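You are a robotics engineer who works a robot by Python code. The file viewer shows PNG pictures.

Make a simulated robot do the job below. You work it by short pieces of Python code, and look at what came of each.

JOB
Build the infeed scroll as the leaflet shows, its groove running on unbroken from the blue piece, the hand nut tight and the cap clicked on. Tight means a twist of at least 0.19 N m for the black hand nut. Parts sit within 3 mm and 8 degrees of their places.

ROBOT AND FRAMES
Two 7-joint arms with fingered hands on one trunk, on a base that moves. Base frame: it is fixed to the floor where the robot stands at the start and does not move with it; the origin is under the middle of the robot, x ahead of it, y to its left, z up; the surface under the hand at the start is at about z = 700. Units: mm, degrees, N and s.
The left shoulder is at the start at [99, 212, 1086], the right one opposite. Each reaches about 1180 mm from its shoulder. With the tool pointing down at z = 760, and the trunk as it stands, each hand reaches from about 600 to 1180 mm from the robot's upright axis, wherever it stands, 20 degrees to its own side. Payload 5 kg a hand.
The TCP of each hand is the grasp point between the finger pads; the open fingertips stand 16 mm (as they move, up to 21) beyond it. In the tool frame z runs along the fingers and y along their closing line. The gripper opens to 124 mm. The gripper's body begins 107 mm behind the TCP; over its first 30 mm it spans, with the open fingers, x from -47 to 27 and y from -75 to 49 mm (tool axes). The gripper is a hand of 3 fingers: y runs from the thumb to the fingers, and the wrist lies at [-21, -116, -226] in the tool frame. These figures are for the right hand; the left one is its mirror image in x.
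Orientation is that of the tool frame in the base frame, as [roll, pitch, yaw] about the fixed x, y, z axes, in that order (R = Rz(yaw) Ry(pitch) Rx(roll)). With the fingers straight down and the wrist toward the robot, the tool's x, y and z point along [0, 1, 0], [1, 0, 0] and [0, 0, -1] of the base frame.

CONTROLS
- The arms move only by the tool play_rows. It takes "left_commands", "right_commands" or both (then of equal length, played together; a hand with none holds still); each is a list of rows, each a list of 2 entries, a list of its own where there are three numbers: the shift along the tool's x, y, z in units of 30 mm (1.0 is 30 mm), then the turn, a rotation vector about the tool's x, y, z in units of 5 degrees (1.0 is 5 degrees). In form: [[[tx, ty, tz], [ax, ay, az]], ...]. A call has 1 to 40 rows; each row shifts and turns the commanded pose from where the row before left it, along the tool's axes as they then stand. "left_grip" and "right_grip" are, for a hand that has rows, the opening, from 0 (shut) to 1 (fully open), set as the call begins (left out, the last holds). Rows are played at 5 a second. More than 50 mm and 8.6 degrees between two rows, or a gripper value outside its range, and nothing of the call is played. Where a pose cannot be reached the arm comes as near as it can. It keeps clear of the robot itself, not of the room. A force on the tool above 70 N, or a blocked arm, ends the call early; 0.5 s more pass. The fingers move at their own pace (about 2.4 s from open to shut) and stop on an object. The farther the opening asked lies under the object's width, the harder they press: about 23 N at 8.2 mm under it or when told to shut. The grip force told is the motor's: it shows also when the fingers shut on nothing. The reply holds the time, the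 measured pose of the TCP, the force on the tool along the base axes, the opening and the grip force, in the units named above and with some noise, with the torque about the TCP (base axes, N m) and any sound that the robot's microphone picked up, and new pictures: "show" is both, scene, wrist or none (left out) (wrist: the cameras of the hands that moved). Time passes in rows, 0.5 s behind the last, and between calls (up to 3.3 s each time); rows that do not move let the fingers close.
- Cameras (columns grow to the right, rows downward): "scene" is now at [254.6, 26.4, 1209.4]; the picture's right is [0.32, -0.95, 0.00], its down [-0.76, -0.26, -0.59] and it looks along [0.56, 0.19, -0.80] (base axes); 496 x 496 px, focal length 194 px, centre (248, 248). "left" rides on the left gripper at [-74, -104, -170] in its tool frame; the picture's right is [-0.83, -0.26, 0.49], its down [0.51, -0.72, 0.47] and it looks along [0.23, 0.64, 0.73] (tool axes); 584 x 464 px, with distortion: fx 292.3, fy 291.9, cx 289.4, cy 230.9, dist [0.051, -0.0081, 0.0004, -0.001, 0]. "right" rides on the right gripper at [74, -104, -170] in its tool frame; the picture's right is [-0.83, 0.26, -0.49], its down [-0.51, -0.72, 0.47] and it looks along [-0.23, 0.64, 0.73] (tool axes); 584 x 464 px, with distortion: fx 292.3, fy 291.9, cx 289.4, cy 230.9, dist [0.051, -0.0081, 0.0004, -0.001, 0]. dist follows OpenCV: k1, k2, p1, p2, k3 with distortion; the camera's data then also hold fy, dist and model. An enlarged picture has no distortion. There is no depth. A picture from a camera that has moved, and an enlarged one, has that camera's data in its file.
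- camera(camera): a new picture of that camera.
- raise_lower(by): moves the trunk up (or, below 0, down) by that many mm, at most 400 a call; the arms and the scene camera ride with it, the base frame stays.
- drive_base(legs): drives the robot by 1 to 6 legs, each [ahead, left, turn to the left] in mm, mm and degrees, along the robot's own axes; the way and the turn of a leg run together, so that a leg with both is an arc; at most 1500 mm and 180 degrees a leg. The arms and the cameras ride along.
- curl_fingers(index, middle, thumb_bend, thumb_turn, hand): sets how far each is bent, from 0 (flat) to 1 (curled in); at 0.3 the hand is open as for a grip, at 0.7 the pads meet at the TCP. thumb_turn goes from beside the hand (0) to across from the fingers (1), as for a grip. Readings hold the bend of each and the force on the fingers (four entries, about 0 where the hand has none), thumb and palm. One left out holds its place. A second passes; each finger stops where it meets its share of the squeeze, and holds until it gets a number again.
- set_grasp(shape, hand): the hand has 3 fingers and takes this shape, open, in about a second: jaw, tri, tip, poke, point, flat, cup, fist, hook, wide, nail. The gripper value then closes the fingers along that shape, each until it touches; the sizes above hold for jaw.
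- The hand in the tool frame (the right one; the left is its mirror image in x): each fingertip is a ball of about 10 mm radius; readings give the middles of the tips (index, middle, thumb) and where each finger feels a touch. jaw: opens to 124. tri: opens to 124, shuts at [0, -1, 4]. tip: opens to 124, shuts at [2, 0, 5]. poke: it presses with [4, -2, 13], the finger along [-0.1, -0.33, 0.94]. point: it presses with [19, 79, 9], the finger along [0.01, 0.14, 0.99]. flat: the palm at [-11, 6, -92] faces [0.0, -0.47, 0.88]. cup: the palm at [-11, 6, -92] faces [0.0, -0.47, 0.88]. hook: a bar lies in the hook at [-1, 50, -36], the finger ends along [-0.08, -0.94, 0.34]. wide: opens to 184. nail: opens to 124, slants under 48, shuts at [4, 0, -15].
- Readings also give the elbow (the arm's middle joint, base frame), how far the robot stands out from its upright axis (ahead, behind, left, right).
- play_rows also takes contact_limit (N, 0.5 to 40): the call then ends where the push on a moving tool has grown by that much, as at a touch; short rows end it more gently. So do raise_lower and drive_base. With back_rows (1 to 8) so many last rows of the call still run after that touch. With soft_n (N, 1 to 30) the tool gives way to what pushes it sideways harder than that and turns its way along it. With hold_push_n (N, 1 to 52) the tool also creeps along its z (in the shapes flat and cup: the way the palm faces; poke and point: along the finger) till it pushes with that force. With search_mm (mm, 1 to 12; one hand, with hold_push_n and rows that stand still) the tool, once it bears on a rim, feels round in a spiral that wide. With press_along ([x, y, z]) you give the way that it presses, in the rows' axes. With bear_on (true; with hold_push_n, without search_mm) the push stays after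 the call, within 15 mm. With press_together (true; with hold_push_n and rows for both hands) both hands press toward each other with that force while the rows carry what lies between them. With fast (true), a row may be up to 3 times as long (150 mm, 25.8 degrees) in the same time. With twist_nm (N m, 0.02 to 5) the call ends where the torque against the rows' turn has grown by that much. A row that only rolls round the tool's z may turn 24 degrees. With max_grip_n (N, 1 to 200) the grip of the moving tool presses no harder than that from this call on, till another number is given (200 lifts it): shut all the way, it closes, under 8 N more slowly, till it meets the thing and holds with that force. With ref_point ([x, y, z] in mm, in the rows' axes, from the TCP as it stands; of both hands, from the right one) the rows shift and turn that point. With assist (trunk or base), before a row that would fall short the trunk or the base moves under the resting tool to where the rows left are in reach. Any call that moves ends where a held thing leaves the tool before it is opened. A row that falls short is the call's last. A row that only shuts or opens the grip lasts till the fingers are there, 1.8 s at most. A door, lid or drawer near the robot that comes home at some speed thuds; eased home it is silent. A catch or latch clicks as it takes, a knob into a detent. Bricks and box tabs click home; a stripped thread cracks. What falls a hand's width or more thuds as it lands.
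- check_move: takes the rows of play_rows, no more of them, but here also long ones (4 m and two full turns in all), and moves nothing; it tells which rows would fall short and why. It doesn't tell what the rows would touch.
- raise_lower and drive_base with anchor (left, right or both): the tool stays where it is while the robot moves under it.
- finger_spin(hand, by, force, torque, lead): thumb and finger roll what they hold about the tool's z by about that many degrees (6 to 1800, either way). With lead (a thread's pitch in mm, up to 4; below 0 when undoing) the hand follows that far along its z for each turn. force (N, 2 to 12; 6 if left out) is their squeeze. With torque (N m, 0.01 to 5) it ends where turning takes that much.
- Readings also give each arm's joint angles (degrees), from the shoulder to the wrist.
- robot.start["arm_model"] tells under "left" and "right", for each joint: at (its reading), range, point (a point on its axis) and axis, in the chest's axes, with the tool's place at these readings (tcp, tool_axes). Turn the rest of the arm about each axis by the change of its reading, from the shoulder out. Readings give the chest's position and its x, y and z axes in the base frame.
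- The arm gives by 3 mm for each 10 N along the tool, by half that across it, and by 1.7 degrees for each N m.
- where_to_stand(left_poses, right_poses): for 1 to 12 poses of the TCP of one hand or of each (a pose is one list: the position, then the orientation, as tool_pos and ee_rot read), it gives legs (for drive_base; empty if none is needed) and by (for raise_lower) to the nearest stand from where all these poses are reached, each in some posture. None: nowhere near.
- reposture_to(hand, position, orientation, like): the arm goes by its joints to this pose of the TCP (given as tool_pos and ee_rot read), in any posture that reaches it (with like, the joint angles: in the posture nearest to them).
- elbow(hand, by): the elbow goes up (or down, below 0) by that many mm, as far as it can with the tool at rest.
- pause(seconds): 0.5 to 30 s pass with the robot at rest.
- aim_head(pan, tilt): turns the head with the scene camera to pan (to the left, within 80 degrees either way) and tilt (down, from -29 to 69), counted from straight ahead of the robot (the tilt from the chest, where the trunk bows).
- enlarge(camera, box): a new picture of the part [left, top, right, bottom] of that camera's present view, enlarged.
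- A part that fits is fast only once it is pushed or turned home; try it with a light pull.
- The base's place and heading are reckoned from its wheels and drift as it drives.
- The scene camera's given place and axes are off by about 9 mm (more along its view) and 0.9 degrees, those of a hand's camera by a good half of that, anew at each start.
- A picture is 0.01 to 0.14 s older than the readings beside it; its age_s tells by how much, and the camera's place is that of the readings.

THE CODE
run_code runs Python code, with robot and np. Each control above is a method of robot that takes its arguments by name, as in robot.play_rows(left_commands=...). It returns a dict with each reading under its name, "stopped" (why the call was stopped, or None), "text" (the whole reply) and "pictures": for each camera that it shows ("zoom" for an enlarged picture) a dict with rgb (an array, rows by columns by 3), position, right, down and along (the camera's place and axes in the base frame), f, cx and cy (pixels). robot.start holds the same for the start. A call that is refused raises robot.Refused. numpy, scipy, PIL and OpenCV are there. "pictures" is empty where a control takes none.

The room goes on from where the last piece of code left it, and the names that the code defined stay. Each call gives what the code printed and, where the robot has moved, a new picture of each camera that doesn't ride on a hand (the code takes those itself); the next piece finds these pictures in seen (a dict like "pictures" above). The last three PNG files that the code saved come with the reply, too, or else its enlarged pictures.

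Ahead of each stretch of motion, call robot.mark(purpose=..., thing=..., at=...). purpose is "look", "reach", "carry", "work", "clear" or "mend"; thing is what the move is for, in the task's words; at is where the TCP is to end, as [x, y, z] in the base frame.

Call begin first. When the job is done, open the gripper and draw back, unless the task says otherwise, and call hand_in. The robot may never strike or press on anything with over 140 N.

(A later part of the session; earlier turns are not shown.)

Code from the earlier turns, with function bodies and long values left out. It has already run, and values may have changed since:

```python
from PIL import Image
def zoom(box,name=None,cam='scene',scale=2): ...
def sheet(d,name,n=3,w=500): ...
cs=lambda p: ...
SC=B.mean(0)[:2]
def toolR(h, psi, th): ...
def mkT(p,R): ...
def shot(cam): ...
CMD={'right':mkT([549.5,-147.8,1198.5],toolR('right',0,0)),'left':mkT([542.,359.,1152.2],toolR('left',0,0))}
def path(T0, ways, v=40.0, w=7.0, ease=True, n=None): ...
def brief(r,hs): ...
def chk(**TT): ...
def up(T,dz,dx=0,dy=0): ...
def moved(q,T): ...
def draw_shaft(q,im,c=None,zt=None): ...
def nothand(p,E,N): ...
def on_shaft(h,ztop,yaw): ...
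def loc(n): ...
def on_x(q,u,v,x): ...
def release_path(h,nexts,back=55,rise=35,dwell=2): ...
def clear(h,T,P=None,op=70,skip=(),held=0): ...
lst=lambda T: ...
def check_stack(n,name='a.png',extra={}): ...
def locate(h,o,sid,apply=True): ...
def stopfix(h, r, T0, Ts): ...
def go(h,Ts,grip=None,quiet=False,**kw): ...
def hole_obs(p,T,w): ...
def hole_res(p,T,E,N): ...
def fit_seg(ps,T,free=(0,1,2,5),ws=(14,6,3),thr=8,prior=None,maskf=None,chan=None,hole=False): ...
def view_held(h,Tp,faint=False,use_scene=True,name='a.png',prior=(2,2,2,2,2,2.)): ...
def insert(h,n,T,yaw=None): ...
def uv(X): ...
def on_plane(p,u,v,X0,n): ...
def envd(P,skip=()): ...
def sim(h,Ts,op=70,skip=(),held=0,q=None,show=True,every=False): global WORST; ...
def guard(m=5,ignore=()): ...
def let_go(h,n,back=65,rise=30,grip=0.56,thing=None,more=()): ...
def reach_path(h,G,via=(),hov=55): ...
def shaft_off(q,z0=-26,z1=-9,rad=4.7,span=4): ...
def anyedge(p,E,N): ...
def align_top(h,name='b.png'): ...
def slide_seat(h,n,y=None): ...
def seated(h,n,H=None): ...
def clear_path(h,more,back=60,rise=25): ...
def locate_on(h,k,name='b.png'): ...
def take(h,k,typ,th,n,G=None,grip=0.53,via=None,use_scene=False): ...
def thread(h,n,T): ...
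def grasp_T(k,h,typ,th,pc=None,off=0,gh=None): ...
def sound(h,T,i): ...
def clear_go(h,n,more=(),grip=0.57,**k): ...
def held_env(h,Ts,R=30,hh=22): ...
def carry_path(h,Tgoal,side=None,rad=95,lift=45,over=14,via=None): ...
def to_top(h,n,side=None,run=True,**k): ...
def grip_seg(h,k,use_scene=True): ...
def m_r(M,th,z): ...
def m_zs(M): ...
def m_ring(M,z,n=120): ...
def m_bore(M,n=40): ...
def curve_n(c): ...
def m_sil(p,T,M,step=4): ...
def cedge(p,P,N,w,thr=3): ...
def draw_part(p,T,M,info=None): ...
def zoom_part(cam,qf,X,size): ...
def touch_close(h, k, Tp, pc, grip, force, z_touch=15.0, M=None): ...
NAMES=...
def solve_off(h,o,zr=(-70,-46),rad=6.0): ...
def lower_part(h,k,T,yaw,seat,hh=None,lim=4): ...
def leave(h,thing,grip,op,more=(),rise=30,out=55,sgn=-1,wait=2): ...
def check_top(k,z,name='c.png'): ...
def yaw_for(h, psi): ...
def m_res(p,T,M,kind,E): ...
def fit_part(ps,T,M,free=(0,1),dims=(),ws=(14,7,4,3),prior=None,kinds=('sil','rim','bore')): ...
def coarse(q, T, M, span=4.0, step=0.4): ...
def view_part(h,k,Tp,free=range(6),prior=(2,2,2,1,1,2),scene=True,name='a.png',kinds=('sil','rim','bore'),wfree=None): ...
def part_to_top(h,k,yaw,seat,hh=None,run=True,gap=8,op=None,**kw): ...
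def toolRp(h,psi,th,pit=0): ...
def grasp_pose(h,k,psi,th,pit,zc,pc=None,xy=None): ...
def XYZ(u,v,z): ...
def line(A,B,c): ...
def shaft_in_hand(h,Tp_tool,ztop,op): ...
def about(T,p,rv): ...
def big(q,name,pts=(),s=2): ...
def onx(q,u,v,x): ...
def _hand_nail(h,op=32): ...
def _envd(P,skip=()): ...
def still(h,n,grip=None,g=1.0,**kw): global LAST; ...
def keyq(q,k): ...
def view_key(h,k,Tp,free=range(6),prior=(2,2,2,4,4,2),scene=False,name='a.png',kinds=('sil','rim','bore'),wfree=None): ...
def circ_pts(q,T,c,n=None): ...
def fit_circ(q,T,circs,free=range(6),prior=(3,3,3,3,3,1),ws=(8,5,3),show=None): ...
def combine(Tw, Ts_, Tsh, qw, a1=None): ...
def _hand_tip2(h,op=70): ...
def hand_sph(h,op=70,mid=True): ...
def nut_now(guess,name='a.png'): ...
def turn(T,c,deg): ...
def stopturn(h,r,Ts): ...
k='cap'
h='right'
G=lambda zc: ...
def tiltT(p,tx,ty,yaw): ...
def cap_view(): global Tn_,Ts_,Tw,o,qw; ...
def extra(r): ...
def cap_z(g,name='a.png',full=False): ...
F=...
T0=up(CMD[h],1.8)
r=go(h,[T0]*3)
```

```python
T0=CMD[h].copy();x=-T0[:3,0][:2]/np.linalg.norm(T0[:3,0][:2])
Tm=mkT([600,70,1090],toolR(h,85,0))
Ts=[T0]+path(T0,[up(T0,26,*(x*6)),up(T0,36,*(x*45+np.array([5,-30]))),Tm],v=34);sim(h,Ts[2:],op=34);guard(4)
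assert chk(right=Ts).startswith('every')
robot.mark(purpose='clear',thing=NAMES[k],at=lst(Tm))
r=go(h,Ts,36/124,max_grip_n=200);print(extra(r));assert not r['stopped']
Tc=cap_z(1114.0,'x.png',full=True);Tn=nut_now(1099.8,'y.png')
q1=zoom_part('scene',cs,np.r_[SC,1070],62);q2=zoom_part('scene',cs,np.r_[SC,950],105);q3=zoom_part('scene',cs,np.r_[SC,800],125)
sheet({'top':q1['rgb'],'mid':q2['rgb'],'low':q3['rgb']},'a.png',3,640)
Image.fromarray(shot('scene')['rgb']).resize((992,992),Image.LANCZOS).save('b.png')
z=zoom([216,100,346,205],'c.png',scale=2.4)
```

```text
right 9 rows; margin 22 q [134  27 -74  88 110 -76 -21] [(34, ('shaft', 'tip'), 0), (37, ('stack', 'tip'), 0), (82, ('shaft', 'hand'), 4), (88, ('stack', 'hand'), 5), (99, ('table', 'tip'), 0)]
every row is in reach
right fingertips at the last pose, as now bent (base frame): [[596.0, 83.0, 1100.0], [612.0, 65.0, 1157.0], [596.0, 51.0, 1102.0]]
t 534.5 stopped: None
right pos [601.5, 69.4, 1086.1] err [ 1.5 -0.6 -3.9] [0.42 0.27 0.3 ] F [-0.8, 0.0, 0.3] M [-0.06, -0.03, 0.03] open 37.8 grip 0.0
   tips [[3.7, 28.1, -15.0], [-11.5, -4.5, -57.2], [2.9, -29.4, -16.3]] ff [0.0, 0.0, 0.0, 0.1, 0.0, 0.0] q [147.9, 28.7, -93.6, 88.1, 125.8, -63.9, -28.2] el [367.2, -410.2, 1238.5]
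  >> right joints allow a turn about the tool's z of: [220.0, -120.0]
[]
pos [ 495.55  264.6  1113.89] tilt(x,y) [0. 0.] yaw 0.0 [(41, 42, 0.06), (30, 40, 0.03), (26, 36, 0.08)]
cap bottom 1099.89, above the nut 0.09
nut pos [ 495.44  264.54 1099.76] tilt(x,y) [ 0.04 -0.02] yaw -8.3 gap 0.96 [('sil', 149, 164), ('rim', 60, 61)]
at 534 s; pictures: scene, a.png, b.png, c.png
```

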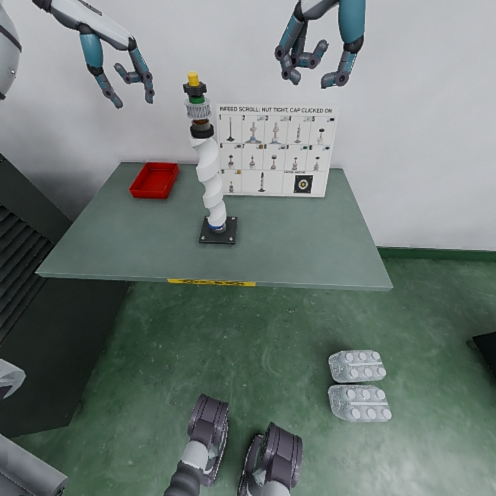

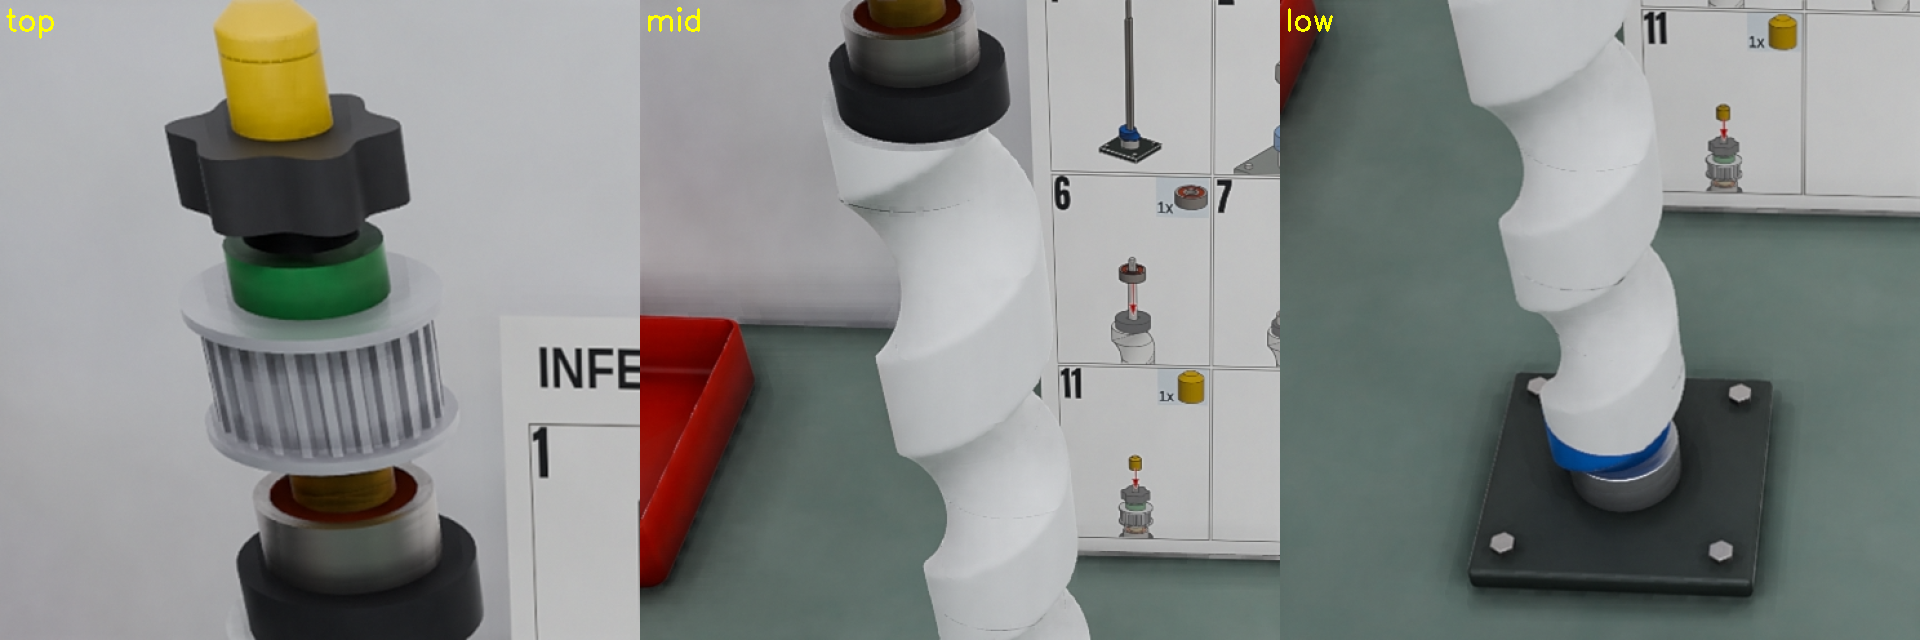

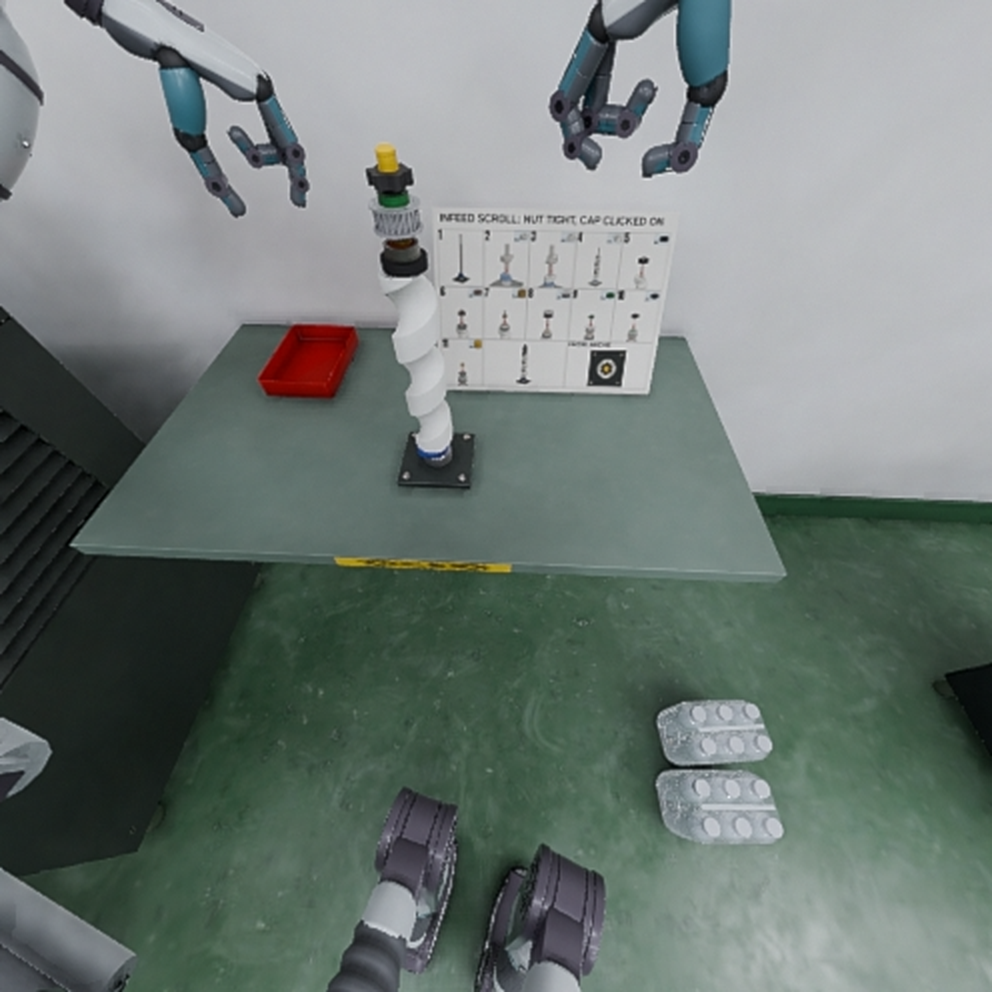

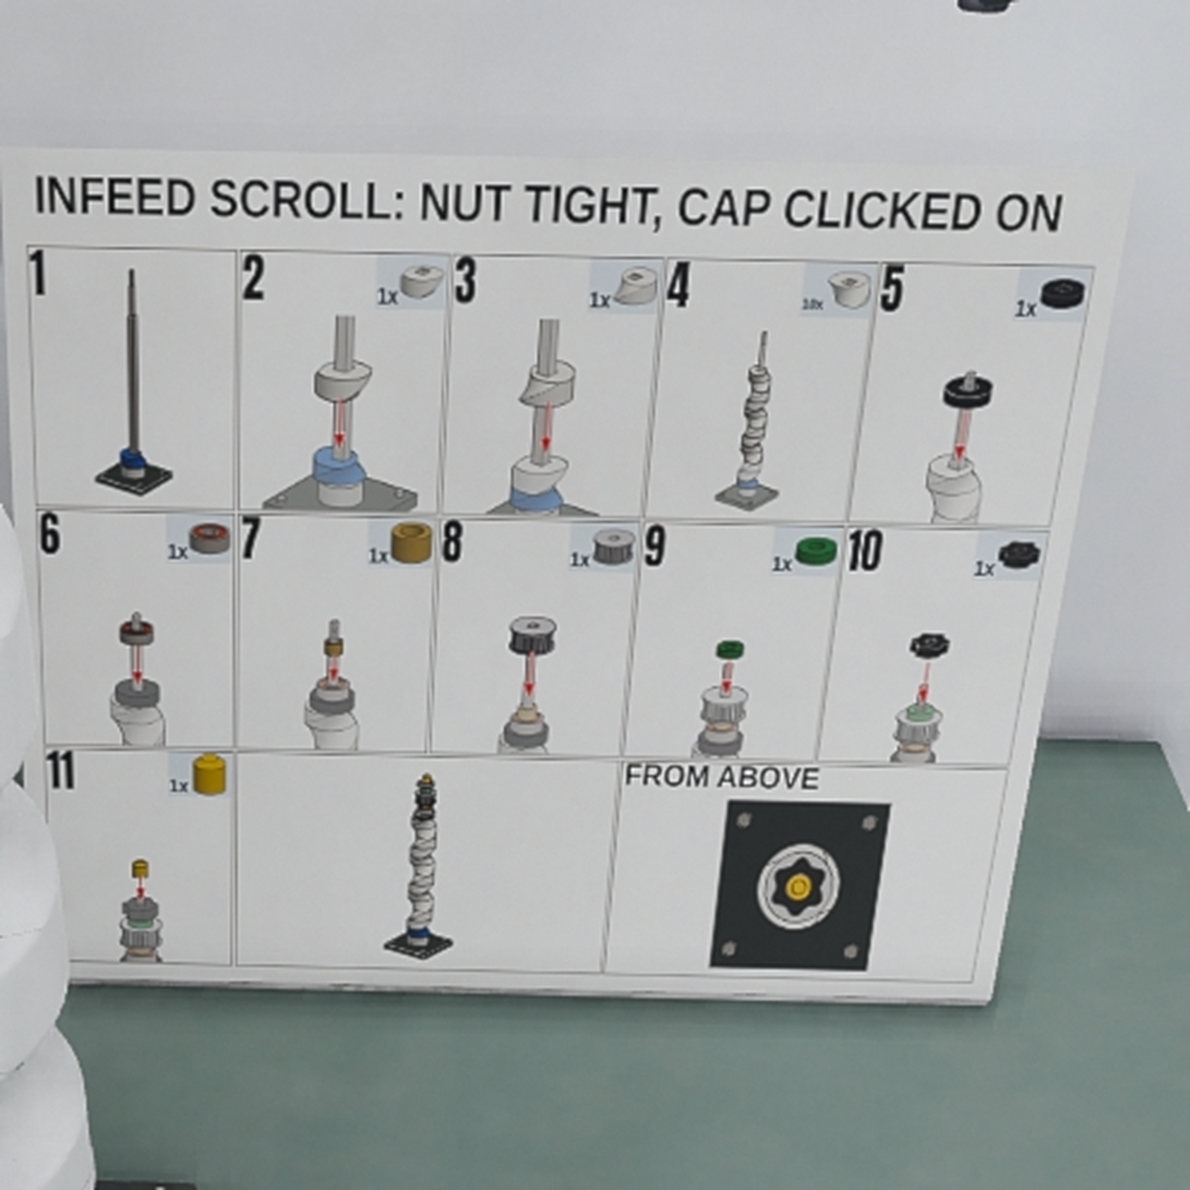

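Request:
hand_in()

```text
Handed in.
```

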